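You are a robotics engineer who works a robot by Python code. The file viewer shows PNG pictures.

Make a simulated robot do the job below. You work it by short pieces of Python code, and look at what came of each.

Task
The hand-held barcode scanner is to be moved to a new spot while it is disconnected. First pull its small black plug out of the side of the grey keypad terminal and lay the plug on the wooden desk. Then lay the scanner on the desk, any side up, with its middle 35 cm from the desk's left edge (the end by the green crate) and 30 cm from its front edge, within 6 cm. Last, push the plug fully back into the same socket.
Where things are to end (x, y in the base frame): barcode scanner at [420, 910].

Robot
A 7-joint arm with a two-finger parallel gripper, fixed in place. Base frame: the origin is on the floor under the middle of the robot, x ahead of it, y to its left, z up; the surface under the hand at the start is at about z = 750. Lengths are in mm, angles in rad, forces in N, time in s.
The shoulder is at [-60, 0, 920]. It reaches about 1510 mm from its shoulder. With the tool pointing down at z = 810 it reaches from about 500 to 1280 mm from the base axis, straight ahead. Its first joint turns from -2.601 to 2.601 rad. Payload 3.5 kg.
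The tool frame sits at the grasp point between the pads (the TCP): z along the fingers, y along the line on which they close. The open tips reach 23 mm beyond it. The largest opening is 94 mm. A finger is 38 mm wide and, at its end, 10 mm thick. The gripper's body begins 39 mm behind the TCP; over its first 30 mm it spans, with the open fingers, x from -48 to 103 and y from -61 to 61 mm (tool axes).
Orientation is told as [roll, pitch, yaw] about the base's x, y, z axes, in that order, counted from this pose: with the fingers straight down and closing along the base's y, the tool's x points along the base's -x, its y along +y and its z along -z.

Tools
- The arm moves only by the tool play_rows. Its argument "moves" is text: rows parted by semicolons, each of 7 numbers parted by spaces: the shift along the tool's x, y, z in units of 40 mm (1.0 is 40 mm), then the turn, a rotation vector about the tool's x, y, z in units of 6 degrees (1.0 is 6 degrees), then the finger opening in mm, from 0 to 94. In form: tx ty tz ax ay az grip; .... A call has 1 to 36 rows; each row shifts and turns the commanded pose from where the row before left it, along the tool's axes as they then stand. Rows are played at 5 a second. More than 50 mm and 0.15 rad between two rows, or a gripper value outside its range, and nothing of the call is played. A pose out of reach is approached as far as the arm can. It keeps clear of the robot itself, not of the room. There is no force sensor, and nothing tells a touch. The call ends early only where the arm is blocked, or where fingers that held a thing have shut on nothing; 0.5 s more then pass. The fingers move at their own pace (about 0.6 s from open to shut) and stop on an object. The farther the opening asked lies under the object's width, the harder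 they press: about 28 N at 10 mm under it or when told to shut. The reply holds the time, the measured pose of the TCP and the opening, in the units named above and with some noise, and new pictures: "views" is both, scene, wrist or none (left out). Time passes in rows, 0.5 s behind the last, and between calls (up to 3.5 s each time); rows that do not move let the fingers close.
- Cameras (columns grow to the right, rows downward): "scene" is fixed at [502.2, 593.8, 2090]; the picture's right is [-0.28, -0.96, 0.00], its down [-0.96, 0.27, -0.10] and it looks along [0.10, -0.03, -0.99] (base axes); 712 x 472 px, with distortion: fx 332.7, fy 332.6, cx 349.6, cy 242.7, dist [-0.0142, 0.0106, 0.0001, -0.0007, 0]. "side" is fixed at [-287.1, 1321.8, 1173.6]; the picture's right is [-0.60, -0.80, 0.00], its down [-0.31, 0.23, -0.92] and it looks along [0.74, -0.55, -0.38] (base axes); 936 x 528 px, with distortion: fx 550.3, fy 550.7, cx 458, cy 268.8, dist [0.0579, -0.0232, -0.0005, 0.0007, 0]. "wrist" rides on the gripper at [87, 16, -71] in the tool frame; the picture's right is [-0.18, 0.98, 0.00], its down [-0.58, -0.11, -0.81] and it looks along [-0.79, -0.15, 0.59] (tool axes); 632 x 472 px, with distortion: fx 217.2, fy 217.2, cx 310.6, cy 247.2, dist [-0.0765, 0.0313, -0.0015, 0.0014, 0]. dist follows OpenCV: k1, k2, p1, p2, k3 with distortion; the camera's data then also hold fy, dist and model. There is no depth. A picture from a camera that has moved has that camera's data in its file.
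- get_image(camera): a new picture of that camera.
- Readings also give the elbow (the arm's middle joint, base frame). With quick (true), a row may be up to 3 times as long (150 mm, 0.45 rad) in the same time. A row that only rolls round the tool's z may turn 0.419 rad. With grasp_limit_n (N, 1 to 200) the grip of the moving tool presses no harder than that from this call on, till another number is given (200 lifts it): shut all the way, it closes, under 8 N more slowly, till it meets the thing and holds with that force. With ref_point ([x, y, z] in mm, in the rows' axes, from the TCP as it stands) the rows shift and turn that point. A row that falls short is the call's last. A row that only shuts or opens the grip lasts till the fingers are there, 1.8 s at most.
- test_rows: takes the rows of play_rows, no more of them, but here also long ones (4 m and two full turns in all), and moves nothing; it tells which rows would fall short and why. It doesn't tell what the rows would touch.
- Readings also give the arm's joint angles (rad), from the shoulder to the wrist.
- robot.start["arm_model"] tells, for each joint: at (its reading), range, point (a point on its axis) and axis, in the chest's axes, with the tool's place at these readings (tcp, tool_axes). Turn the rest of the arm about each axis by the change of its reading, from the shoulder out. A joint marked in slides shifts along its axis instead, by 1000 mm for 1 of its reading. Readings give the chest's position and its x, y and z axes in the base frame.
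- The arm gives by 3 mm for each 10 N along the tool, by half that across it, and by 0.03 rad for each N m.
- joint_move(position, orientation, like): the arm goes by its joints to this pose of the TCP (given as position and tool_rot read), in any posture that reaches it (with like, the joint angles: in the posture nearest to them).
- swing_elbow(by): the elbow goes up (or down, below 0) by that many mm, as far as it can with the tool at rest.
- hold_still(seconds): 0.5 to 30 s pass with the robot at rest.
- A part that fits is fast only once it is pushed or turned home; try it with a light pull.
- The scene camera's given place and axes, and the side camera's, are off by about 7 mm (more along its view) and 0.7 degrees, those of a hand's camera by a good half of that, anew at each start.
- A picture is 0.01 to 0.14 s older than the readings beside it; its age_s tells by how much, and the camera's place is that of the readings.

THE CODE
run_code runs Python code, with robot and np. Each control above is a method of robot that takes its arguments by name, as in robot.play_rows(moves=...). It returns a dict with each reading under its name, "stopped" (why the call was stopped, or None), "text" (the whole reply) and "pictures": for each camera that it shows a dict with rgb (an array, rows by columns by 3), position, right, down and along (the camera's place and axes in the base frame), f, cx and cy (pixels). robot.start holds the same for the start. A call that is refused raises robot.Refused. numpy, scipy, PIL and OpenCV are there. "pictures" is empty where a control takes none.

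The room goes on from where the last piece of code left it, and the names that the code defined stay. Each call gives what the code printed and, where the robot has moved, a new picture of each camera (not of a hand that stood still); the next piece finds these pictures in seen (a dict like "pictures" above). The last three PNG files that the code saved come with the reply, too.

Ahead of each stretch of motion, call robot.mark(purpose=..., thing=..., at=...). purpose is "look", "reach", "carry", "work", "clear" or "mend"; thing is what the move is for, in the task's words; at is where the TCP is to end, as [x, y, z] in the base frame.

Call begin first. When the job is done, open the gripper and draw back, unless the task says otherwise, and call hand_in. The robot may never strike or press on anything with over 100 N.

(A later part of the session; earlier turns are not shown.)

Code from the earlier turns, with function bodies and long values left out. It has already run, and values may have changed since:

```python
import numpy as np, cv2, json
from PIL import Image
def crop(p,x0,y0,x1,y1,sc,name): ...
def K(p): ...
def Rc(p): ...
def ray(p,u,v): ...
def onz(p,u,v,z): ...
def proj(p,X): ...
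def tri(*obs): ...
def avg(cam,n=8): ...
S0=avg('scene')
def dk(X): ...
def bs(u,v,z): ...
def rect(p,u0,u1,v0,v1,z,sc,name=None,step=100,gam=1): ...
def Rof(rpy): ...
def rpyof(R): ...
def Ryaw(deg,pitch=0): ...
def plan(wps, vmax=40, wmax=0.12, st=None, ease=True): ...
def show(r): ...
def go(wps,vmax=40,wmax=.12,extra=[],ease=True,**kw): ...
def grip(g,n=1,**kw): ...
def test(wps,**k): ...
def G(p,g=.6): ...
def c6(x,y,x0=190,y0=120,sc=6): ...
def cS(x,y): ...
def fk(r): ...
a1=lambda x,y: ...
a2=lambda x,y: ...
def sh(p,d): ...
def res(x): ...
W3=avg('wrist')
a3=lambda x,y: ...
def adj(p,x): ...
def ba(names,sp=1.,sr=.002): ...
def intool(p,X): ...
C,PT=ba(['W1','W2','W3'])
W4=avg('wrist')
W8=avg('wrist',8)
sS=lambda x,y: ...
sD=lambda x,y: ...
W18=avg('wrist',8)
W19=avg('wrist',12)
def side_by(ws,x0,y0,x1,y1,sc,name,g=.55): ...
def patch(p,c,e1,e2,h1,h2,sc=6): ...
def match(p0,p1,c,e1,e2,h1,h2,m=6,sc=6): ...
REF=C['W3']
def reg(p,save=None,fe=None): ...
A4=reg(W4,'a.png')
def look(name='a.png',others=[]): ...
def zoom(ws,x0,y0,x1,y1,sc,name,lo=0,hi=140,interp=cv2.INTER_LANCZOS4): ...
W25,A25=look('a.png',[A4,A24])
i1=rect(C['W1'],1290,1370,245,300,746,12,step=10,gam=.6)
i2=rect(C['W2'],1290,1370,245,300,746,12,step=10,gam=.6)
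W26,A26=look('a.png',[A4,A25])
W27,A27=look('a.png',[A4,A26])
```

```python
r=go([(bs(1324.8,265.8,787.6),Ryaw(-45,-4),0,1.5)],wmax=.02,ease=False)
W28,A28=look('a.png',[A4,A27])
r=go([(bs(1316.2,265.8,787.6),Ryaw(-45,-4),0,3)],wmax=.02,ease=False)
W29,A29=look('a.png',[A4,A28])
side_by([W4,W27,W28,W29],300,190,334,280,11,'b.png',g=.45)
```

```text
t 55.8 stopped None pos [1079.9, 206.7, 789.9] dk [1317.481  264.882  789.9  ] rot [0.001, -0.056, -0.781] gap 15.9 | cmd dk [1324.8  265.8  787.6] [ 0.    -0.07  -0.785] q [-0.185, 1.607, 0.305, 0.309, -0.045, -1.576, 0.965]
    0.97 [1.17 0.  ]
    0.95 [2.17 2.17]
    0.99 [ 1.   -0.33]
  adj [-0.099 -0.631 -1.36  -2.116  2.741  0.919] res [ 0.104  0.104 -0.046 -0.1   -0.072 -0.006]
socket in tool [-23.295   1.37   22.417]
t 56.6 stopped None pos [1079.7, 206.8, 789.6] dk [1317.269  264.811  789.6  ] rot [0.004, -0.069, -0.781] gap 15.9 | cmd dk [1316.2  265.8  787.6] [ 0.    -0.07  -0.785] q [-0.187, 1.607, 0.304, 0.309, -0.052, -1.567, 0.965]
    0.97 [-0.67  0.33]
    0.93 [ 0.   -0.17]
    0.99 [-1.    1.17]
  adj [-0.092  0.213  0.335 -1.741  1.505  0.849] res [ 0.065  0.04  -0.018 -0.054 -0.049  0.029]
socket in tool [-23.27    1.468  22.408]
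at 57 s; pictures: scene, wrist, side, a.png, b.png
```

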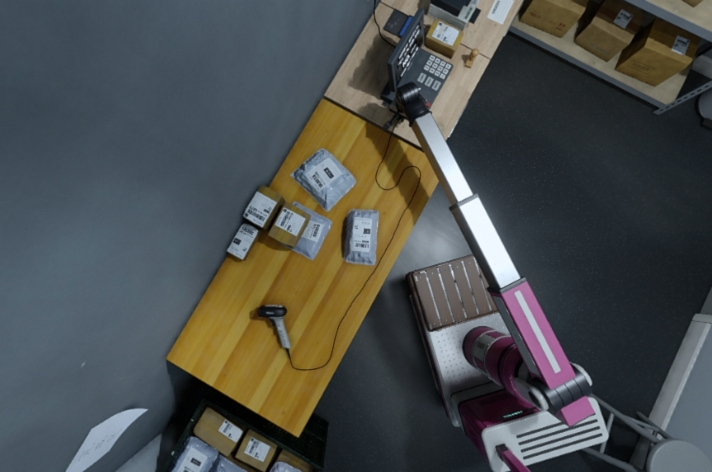

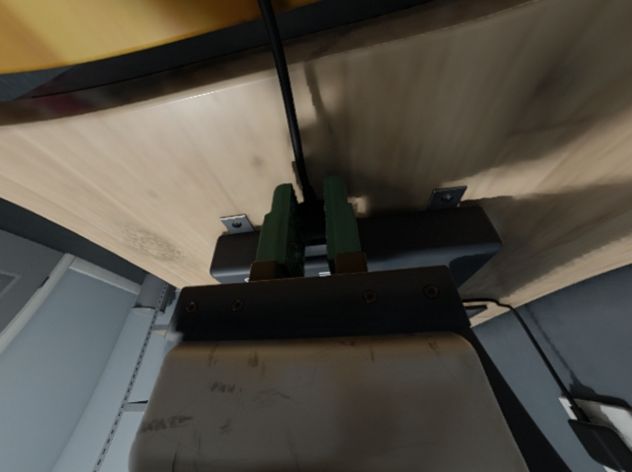

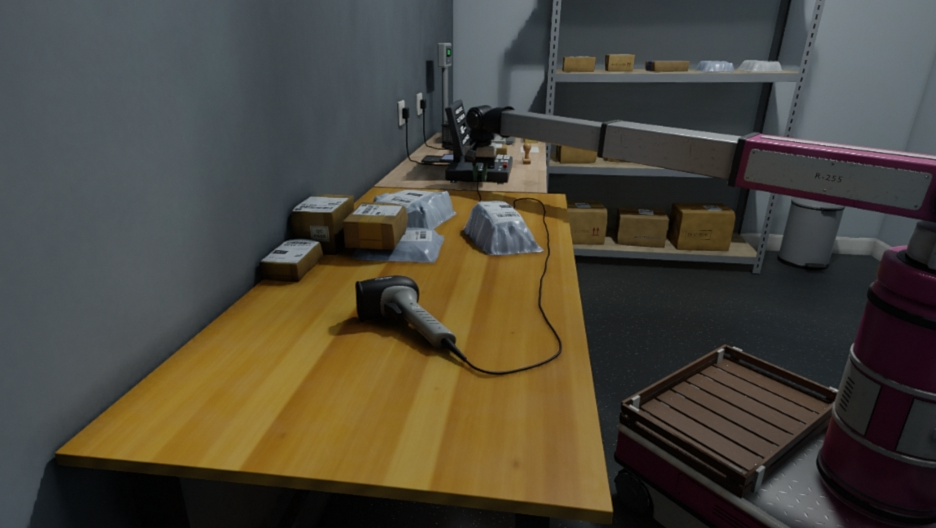

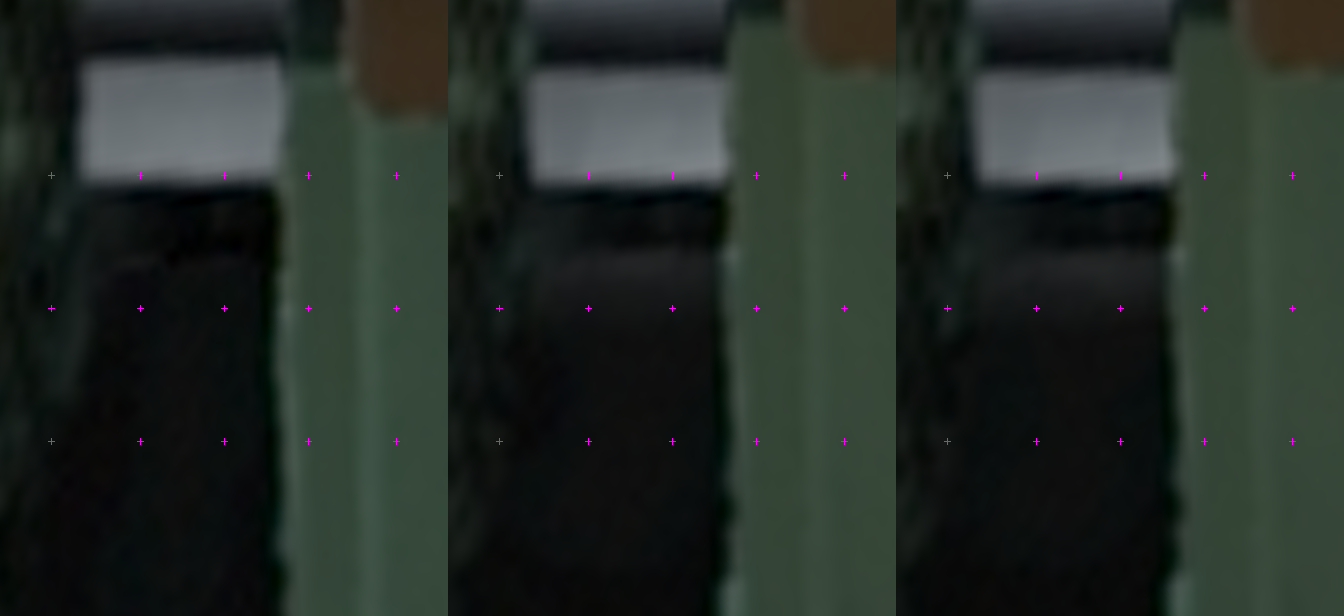

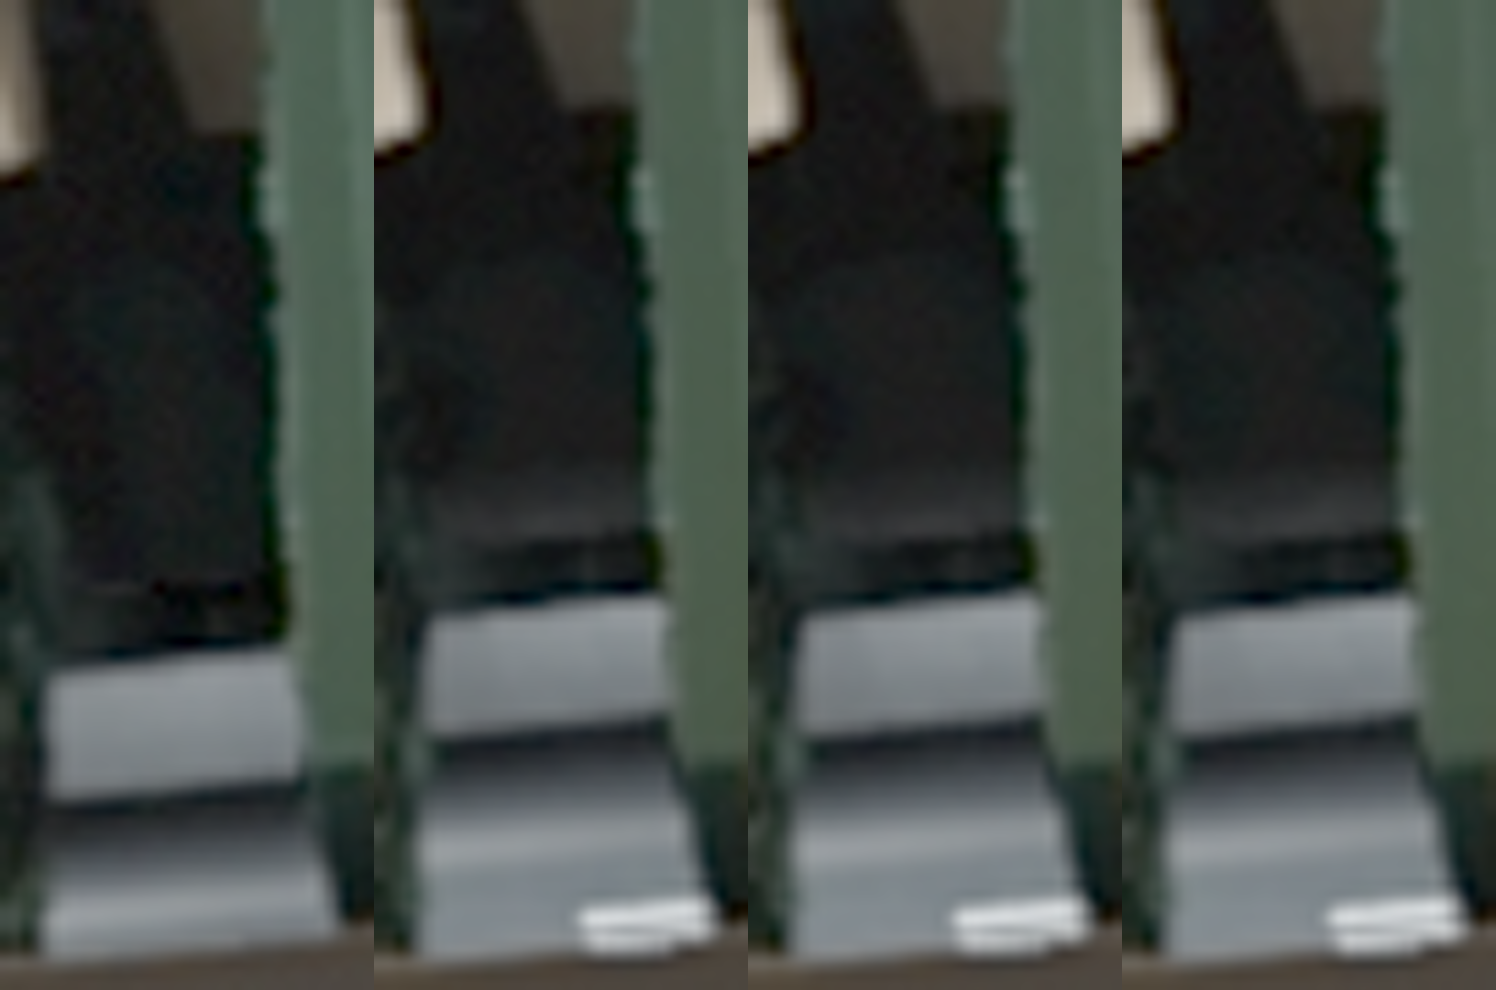

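```python
r=go([(bs(1315.1,265.8,787.6),Ryaw(-45,-4),0,3)],wmax=.02,ease=False)
W30,A30=look('a.png',[A4,A29])
side_by([W4,W28,W29,W30],300,190,334,280,11,'b.png',g=.45)
```

```text
t 57.1 stopped None pos [1079.6, 206.9, 789.4] dk [1317.128  264.811  789.4  ] rot [0.004, -0.073, -0.781] gap 15.9 | cmd dk [1315.1  265.8  787.6] [ 0.    -0.07  -0.785] q [-0.187, 1.607, 0.304, 0.309, -0.058, -1.564, 0.967]
    0.96 [ 0.67 -0.5 ]
    0.93 [1.5  1.83]
    0.99 [ 0.67 -1.17]
  adj [ 0.61  -0.348 -1.467 -1.551  2.028  0.797] res [ 0.094  0.119 -0.043 -0.087 -0.056 -0.035]
socket in tool [-23.225   1.439  22.282]
at 57 s; pictures: scene, wrist, side, a.png, b.png
```

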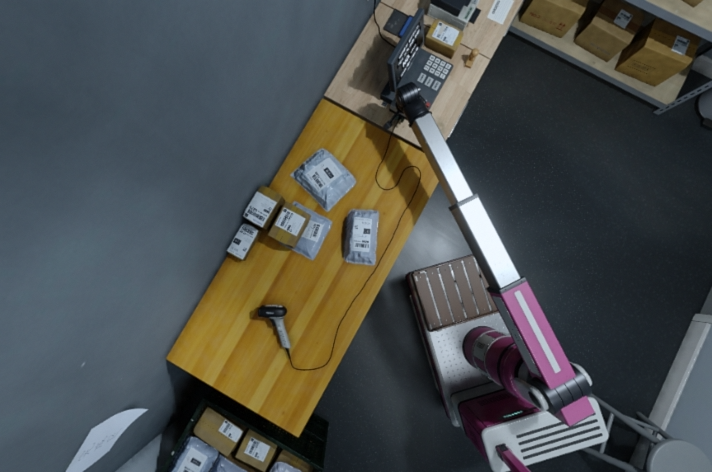

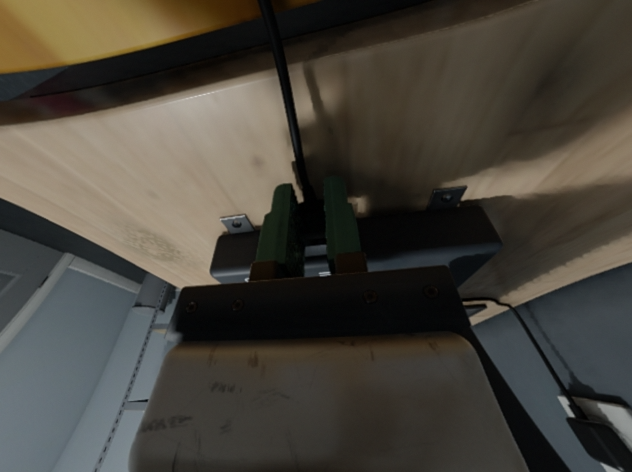

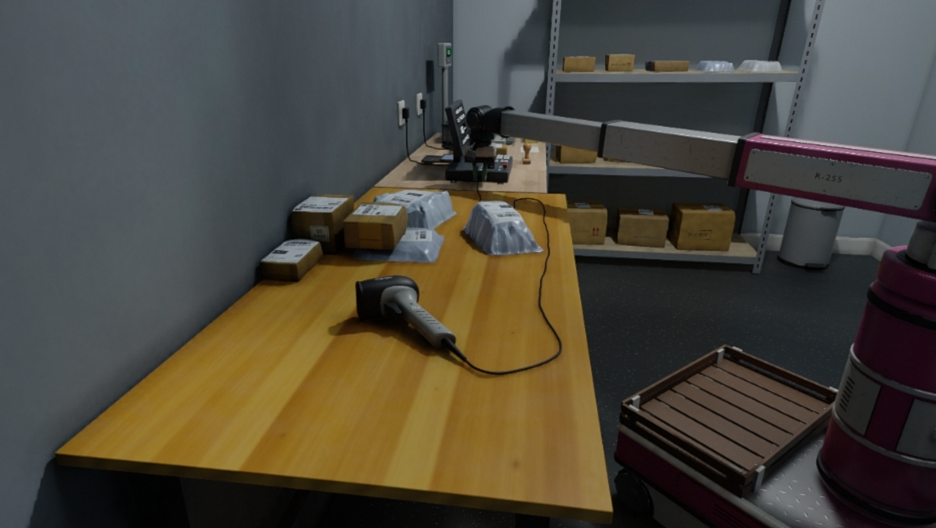

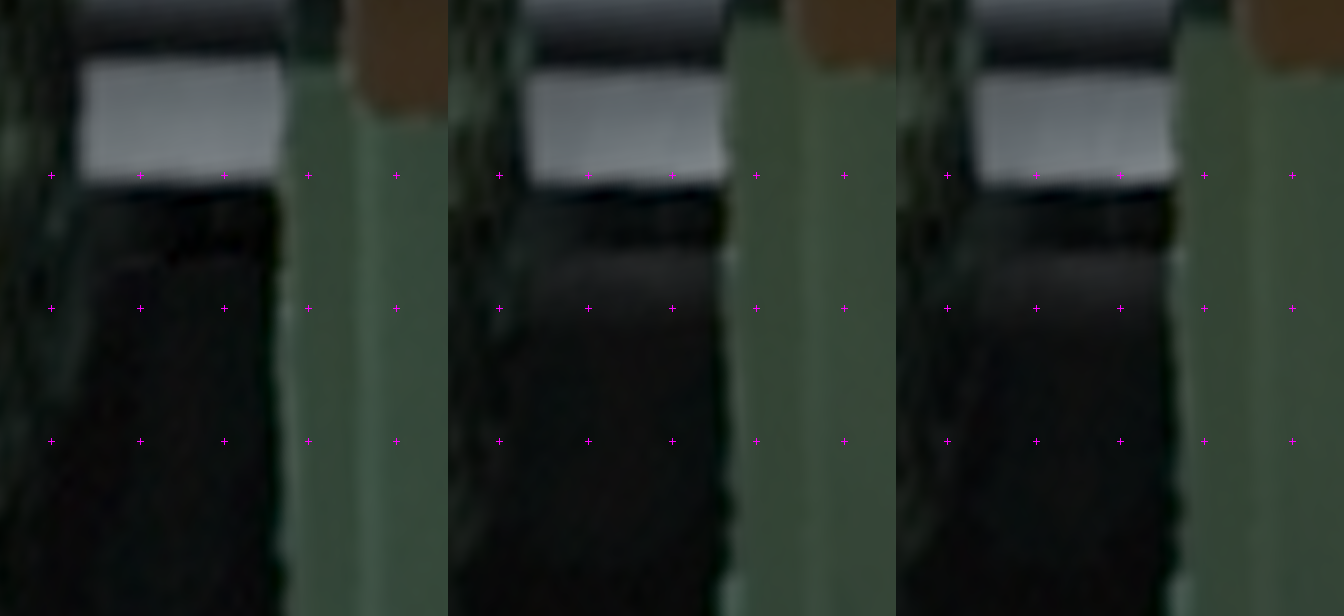

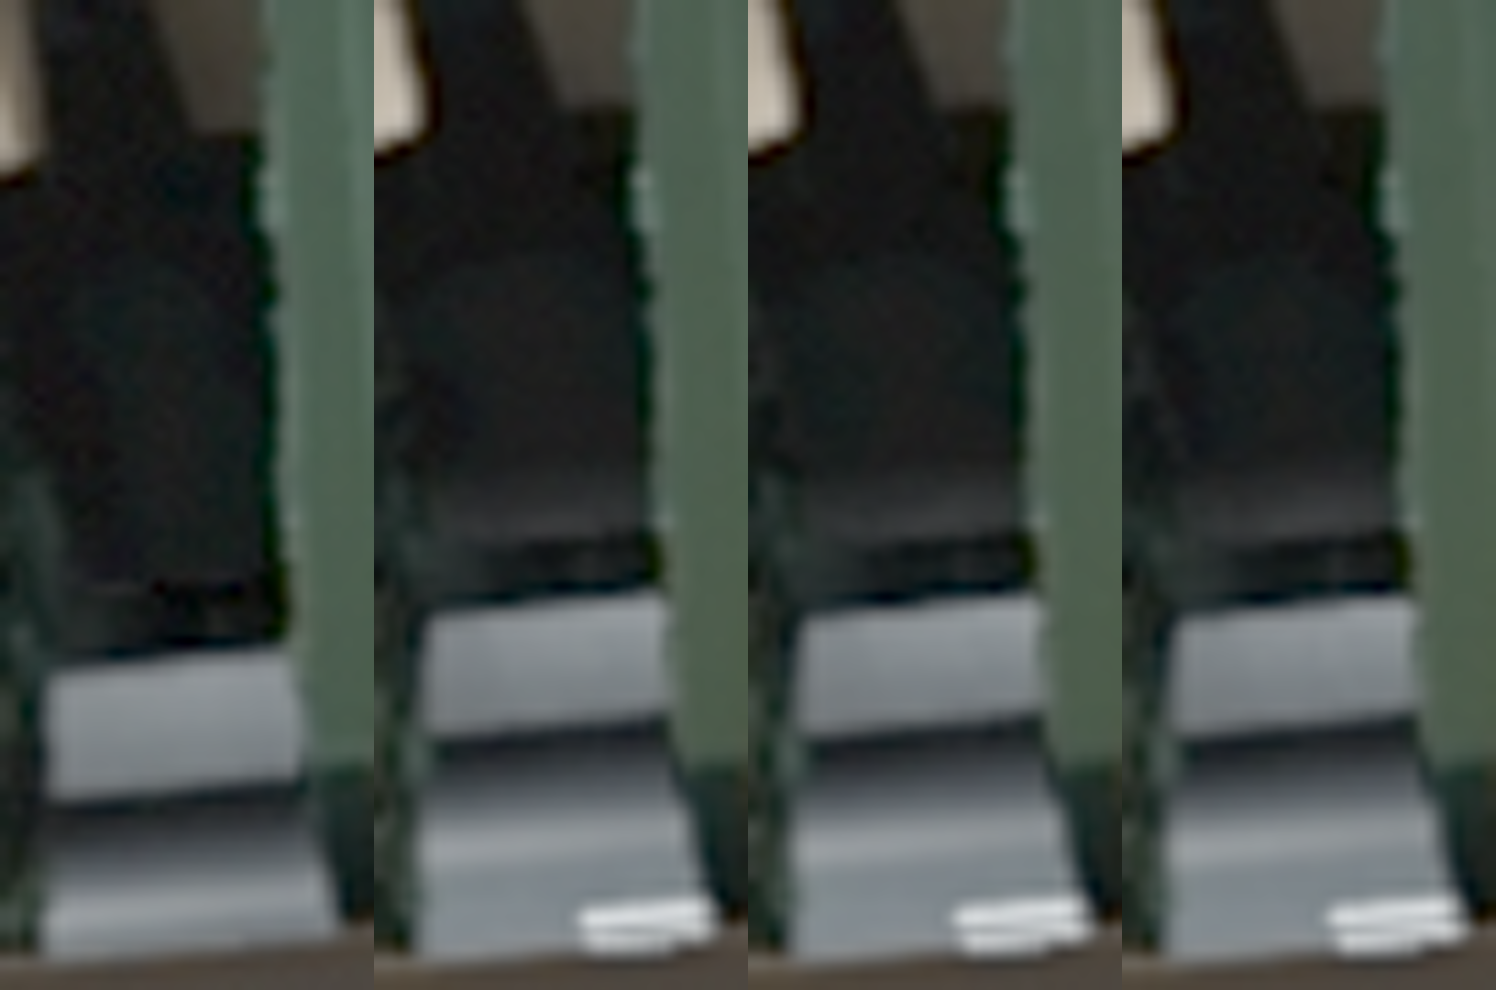

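```python
robot.mark(purpose='clear',thing='small black plug',at=[float(x) for x in bs(1200,255,930)])
r=go([(bs(1317.5,265.8,787.6),Ryaw(-45,-4),0,3)],ease=False,extra=['0 0 0 0 0 0 0','0 0 0 0 0 0 40'])
W31,A31=look('a.png',[REF])
i1=rect(REF,1295,1365,248,288,773,12,step=10,gam=.45);i2=rect(A31,1295,1365,248,288,773,12,step=10,gam=.45)
Image.fromarray(np.vstack([i1,i2])).save('b.png')
```

```text
t 58.0 stopped None pos [1079.8, 205.8, 789.9] dk [1318.047  264.175  789.9  ] rot [0.004, -0.073, -0.781] gap 40.0 | cmd dk [1317.5  265.8  787.6] [ 0.    -0.07  -0.785] q [-0.187, 1.607, 0.304, 0.309, -0.058, -1.564, 0.967]
    0.9 [ 0.   -0.17]
    0.93 [0.67 0.67]
    0.99 [-0.33  0.67]
  adj [ 0.129  0.413 -0.436 -2.743  2.599 -0.734] res [ 0.212  0.007 -0.059 -0.056 -0.168  0.064]
socket in tool [-22.555   1.972  23.077]
at 58 s; pictures: scene, wrist, side, a.png, b.png
```

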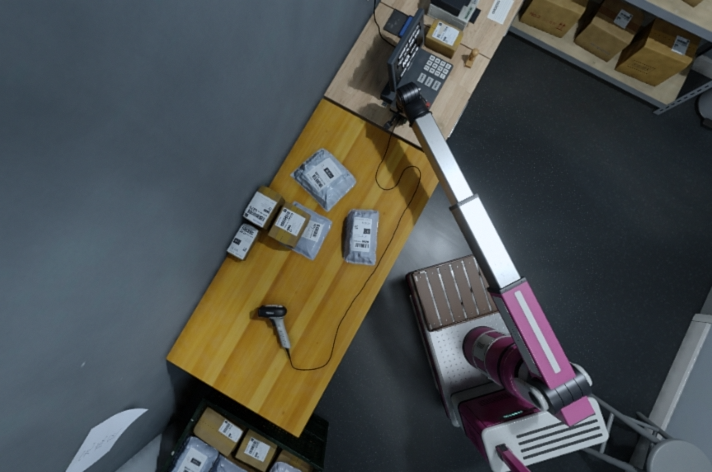

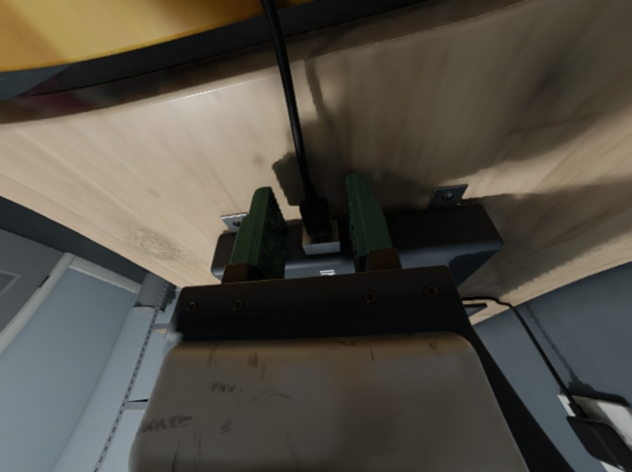

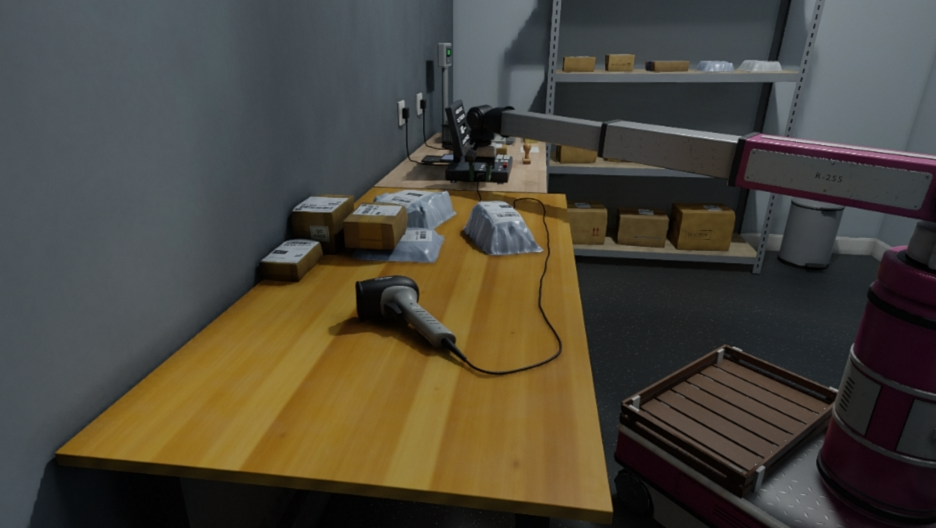

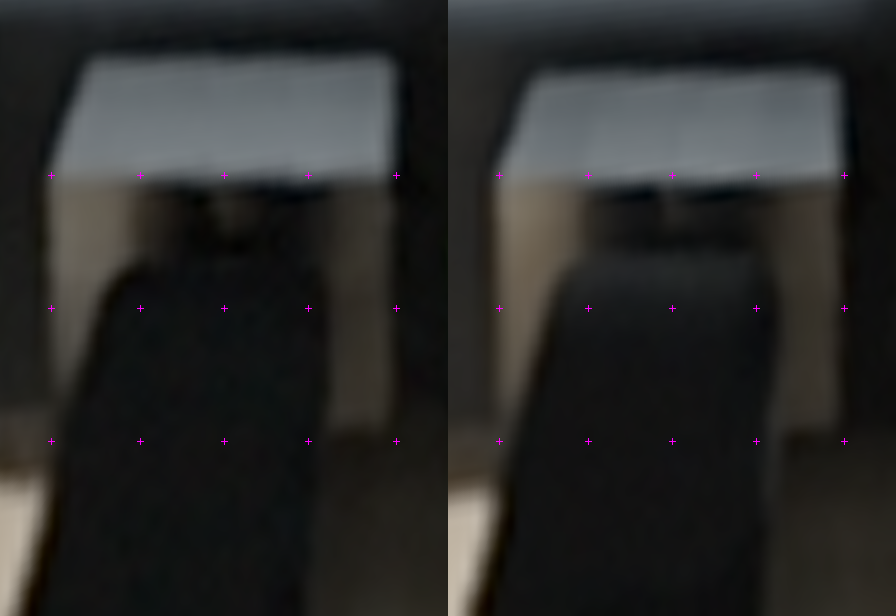

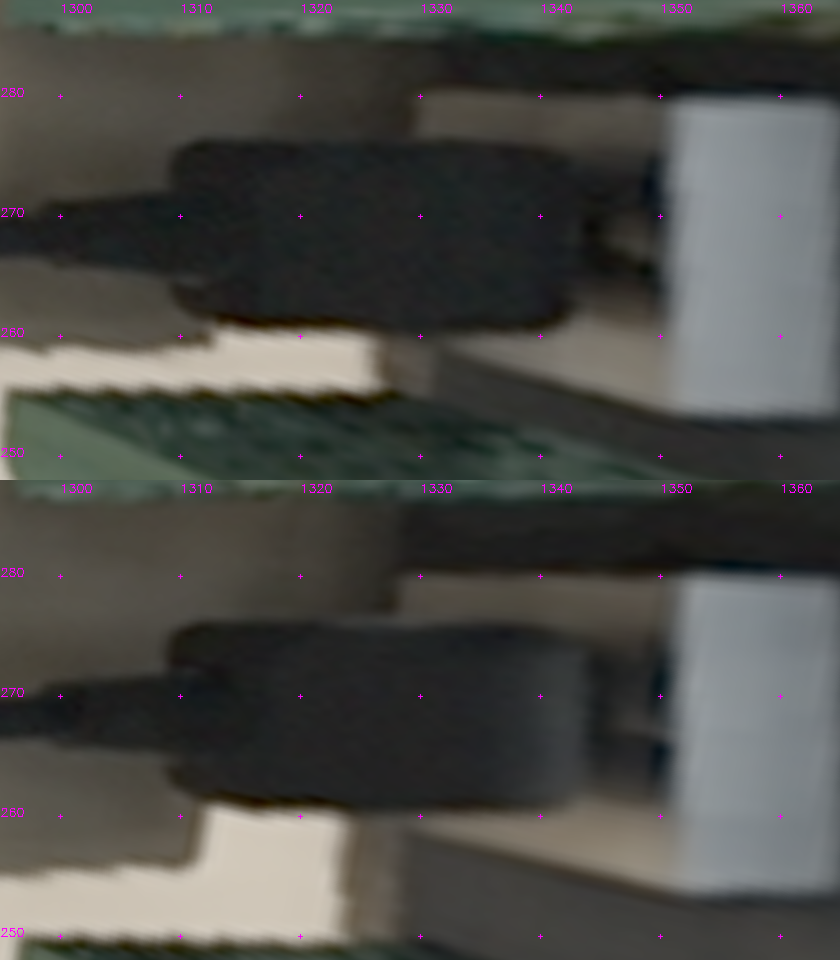

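```python
r=go([(bs(1295,266,845),Ryaw(-45,-3),46,22),(bs(1200,250,945),Ryaw(-45),94,36)])
W32=avg('wrist',8);S32=avg('scene',8);D32=avg('side',6)
i1=rect(S0,-50,1700,-100,700,742,.8);i2=rect(S32,-50,1700,-100,700,742,.8)
Image.fromarray(np.vstack([i1,i2])).save('a.png')
crop(G(W32,.6),220,140,420,280,6,'b.png')
im=rect(S32,200,500,130,460,775,3,step=1000).astype(float)
m=((im[...,2]>0.75*im[...,0])).astype(np.uint8);m=cv2.morphologyEx(m,cv2.MORPH_OPEN,np.ones((25,25),np.uint8))
ys,xs=np.nonzero(m);us=200+xs/3;vs=460-ys/3
print('centroid',us.mean(),vs.mean(),bs(us.mean(),vs.mean(),0),'box middle',bs((us.min()+us.max())/2,(vs.min()+vs.max())/2,0))
```

```text
t 60.3 stopped None pos [985.8, 276.8, 948.0] dk [1201.374  247.912  948.   ] rot [-0.002, -0.004, -0.782] gap 93.7 | cmd dk [1200.  250.  945.] [ 0.     0.    -0.785] q [-0.26, 1.754, 0.278, 0.283, -0.003, -1.754, 1.04]
centroid 345.9217985119573 292.8194016130274 [412.658 913.451   0.   ] box middle [405.888 913.641   0.   ]
at 60 s; pictures: scene, wrist, side, a.png, b.png
```

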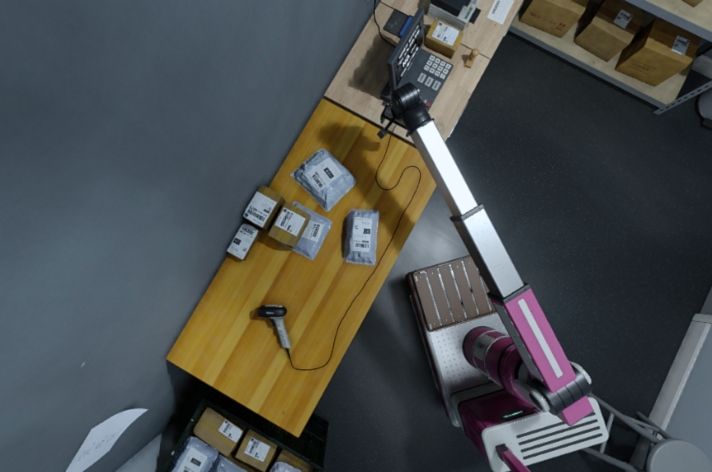

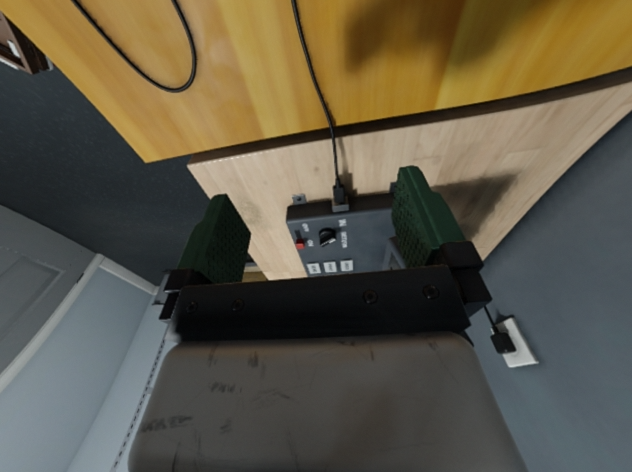

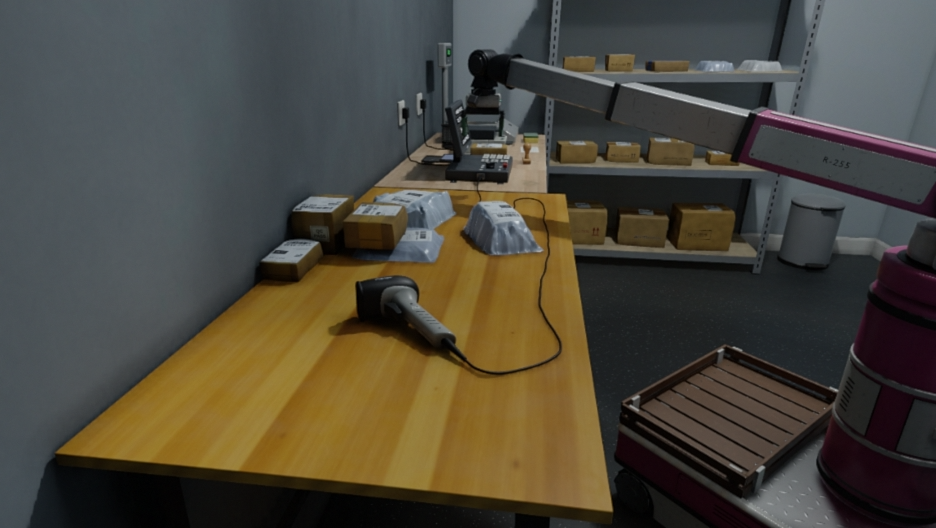

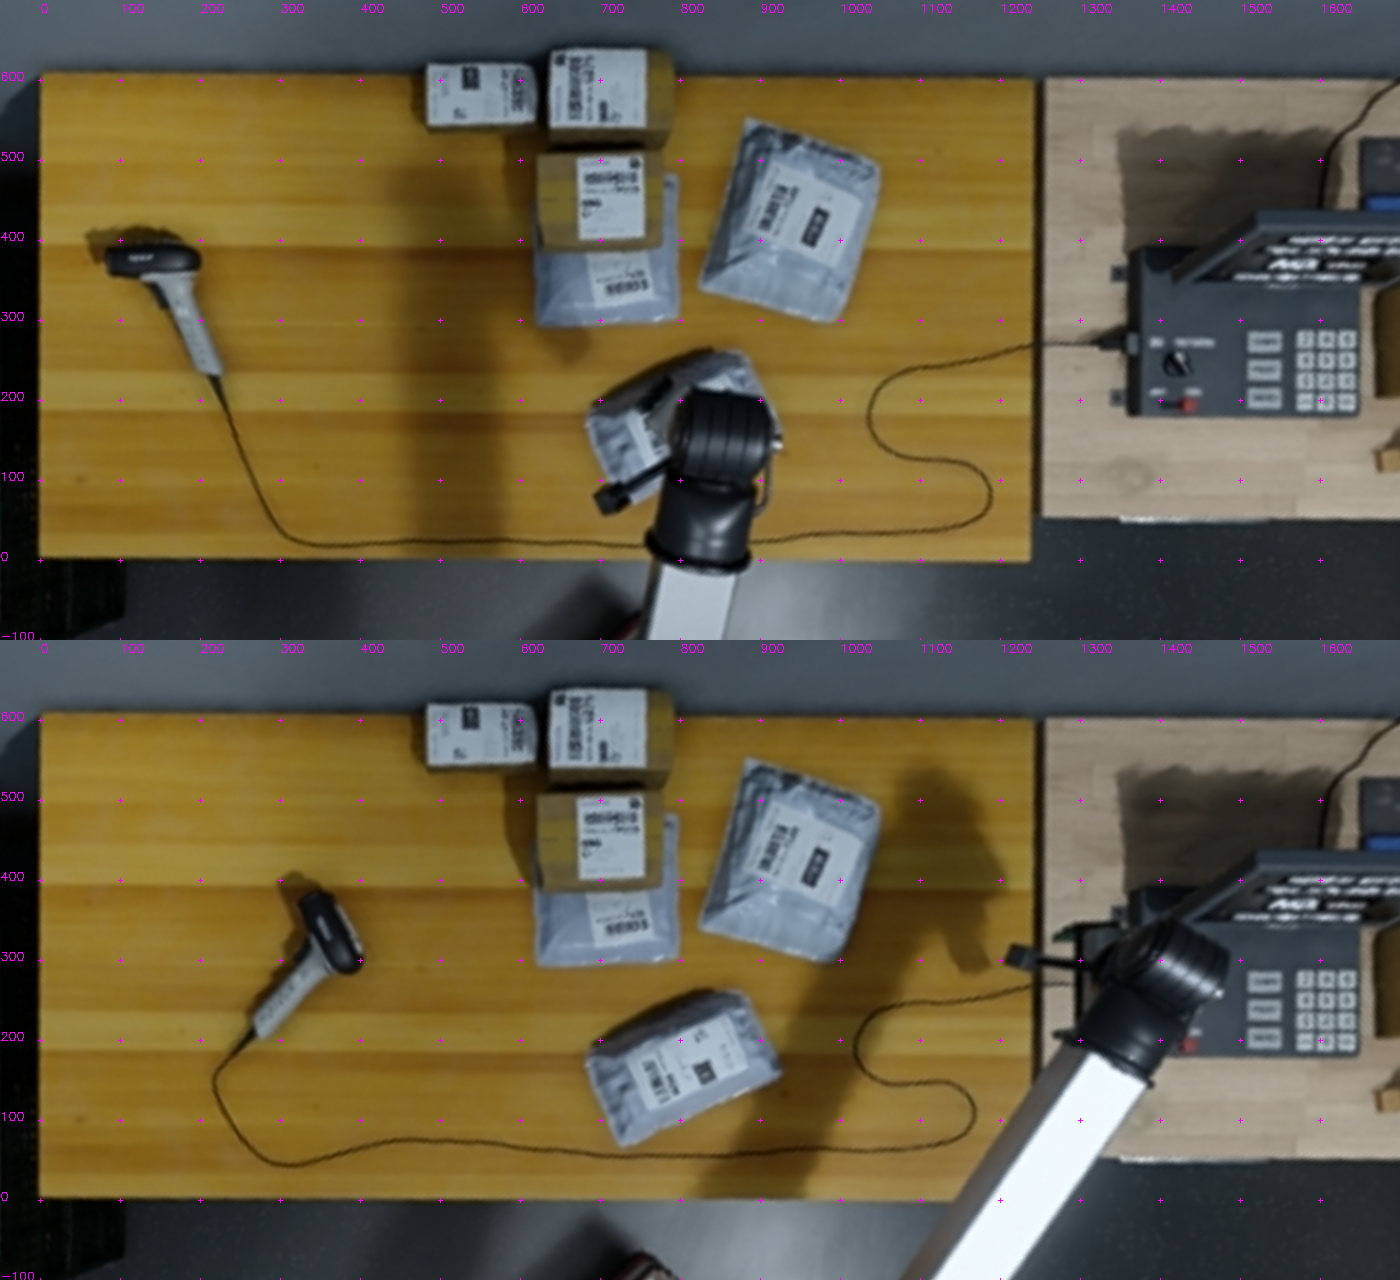

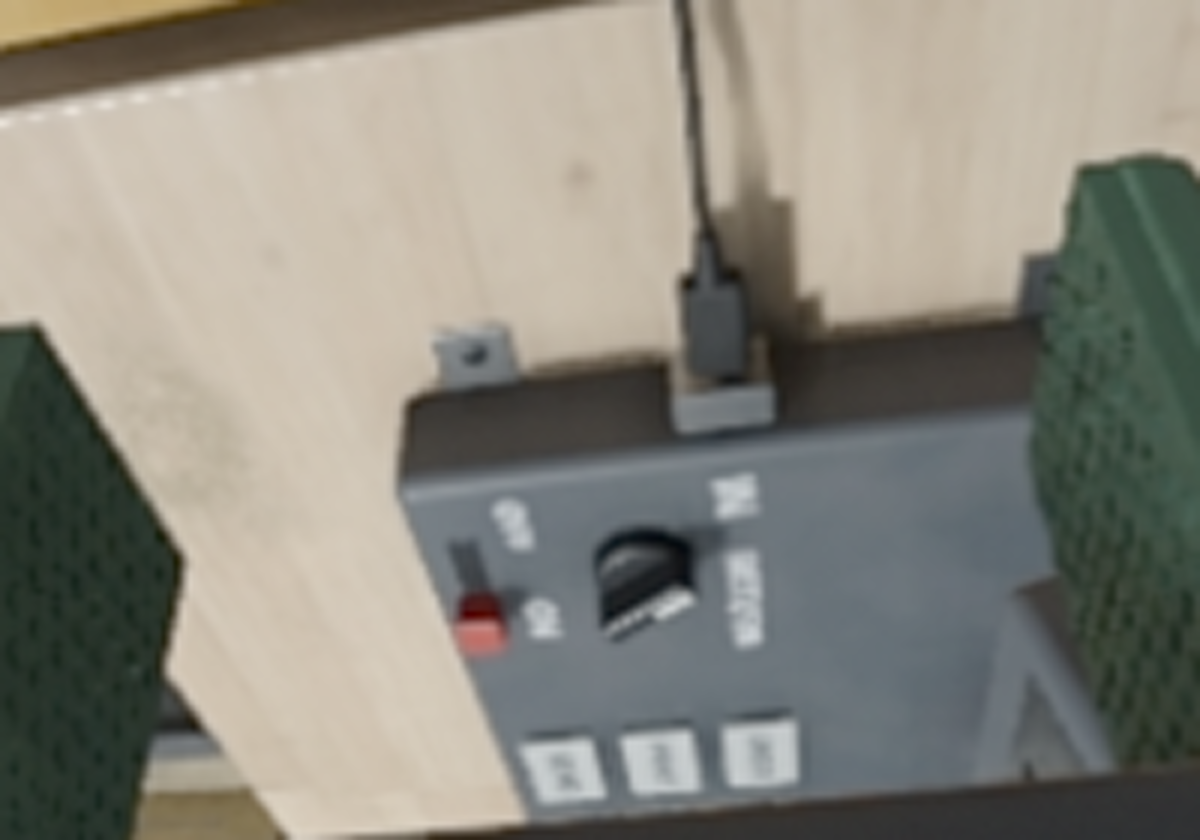

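Request:
hand_in()

```text
Handed in.
```

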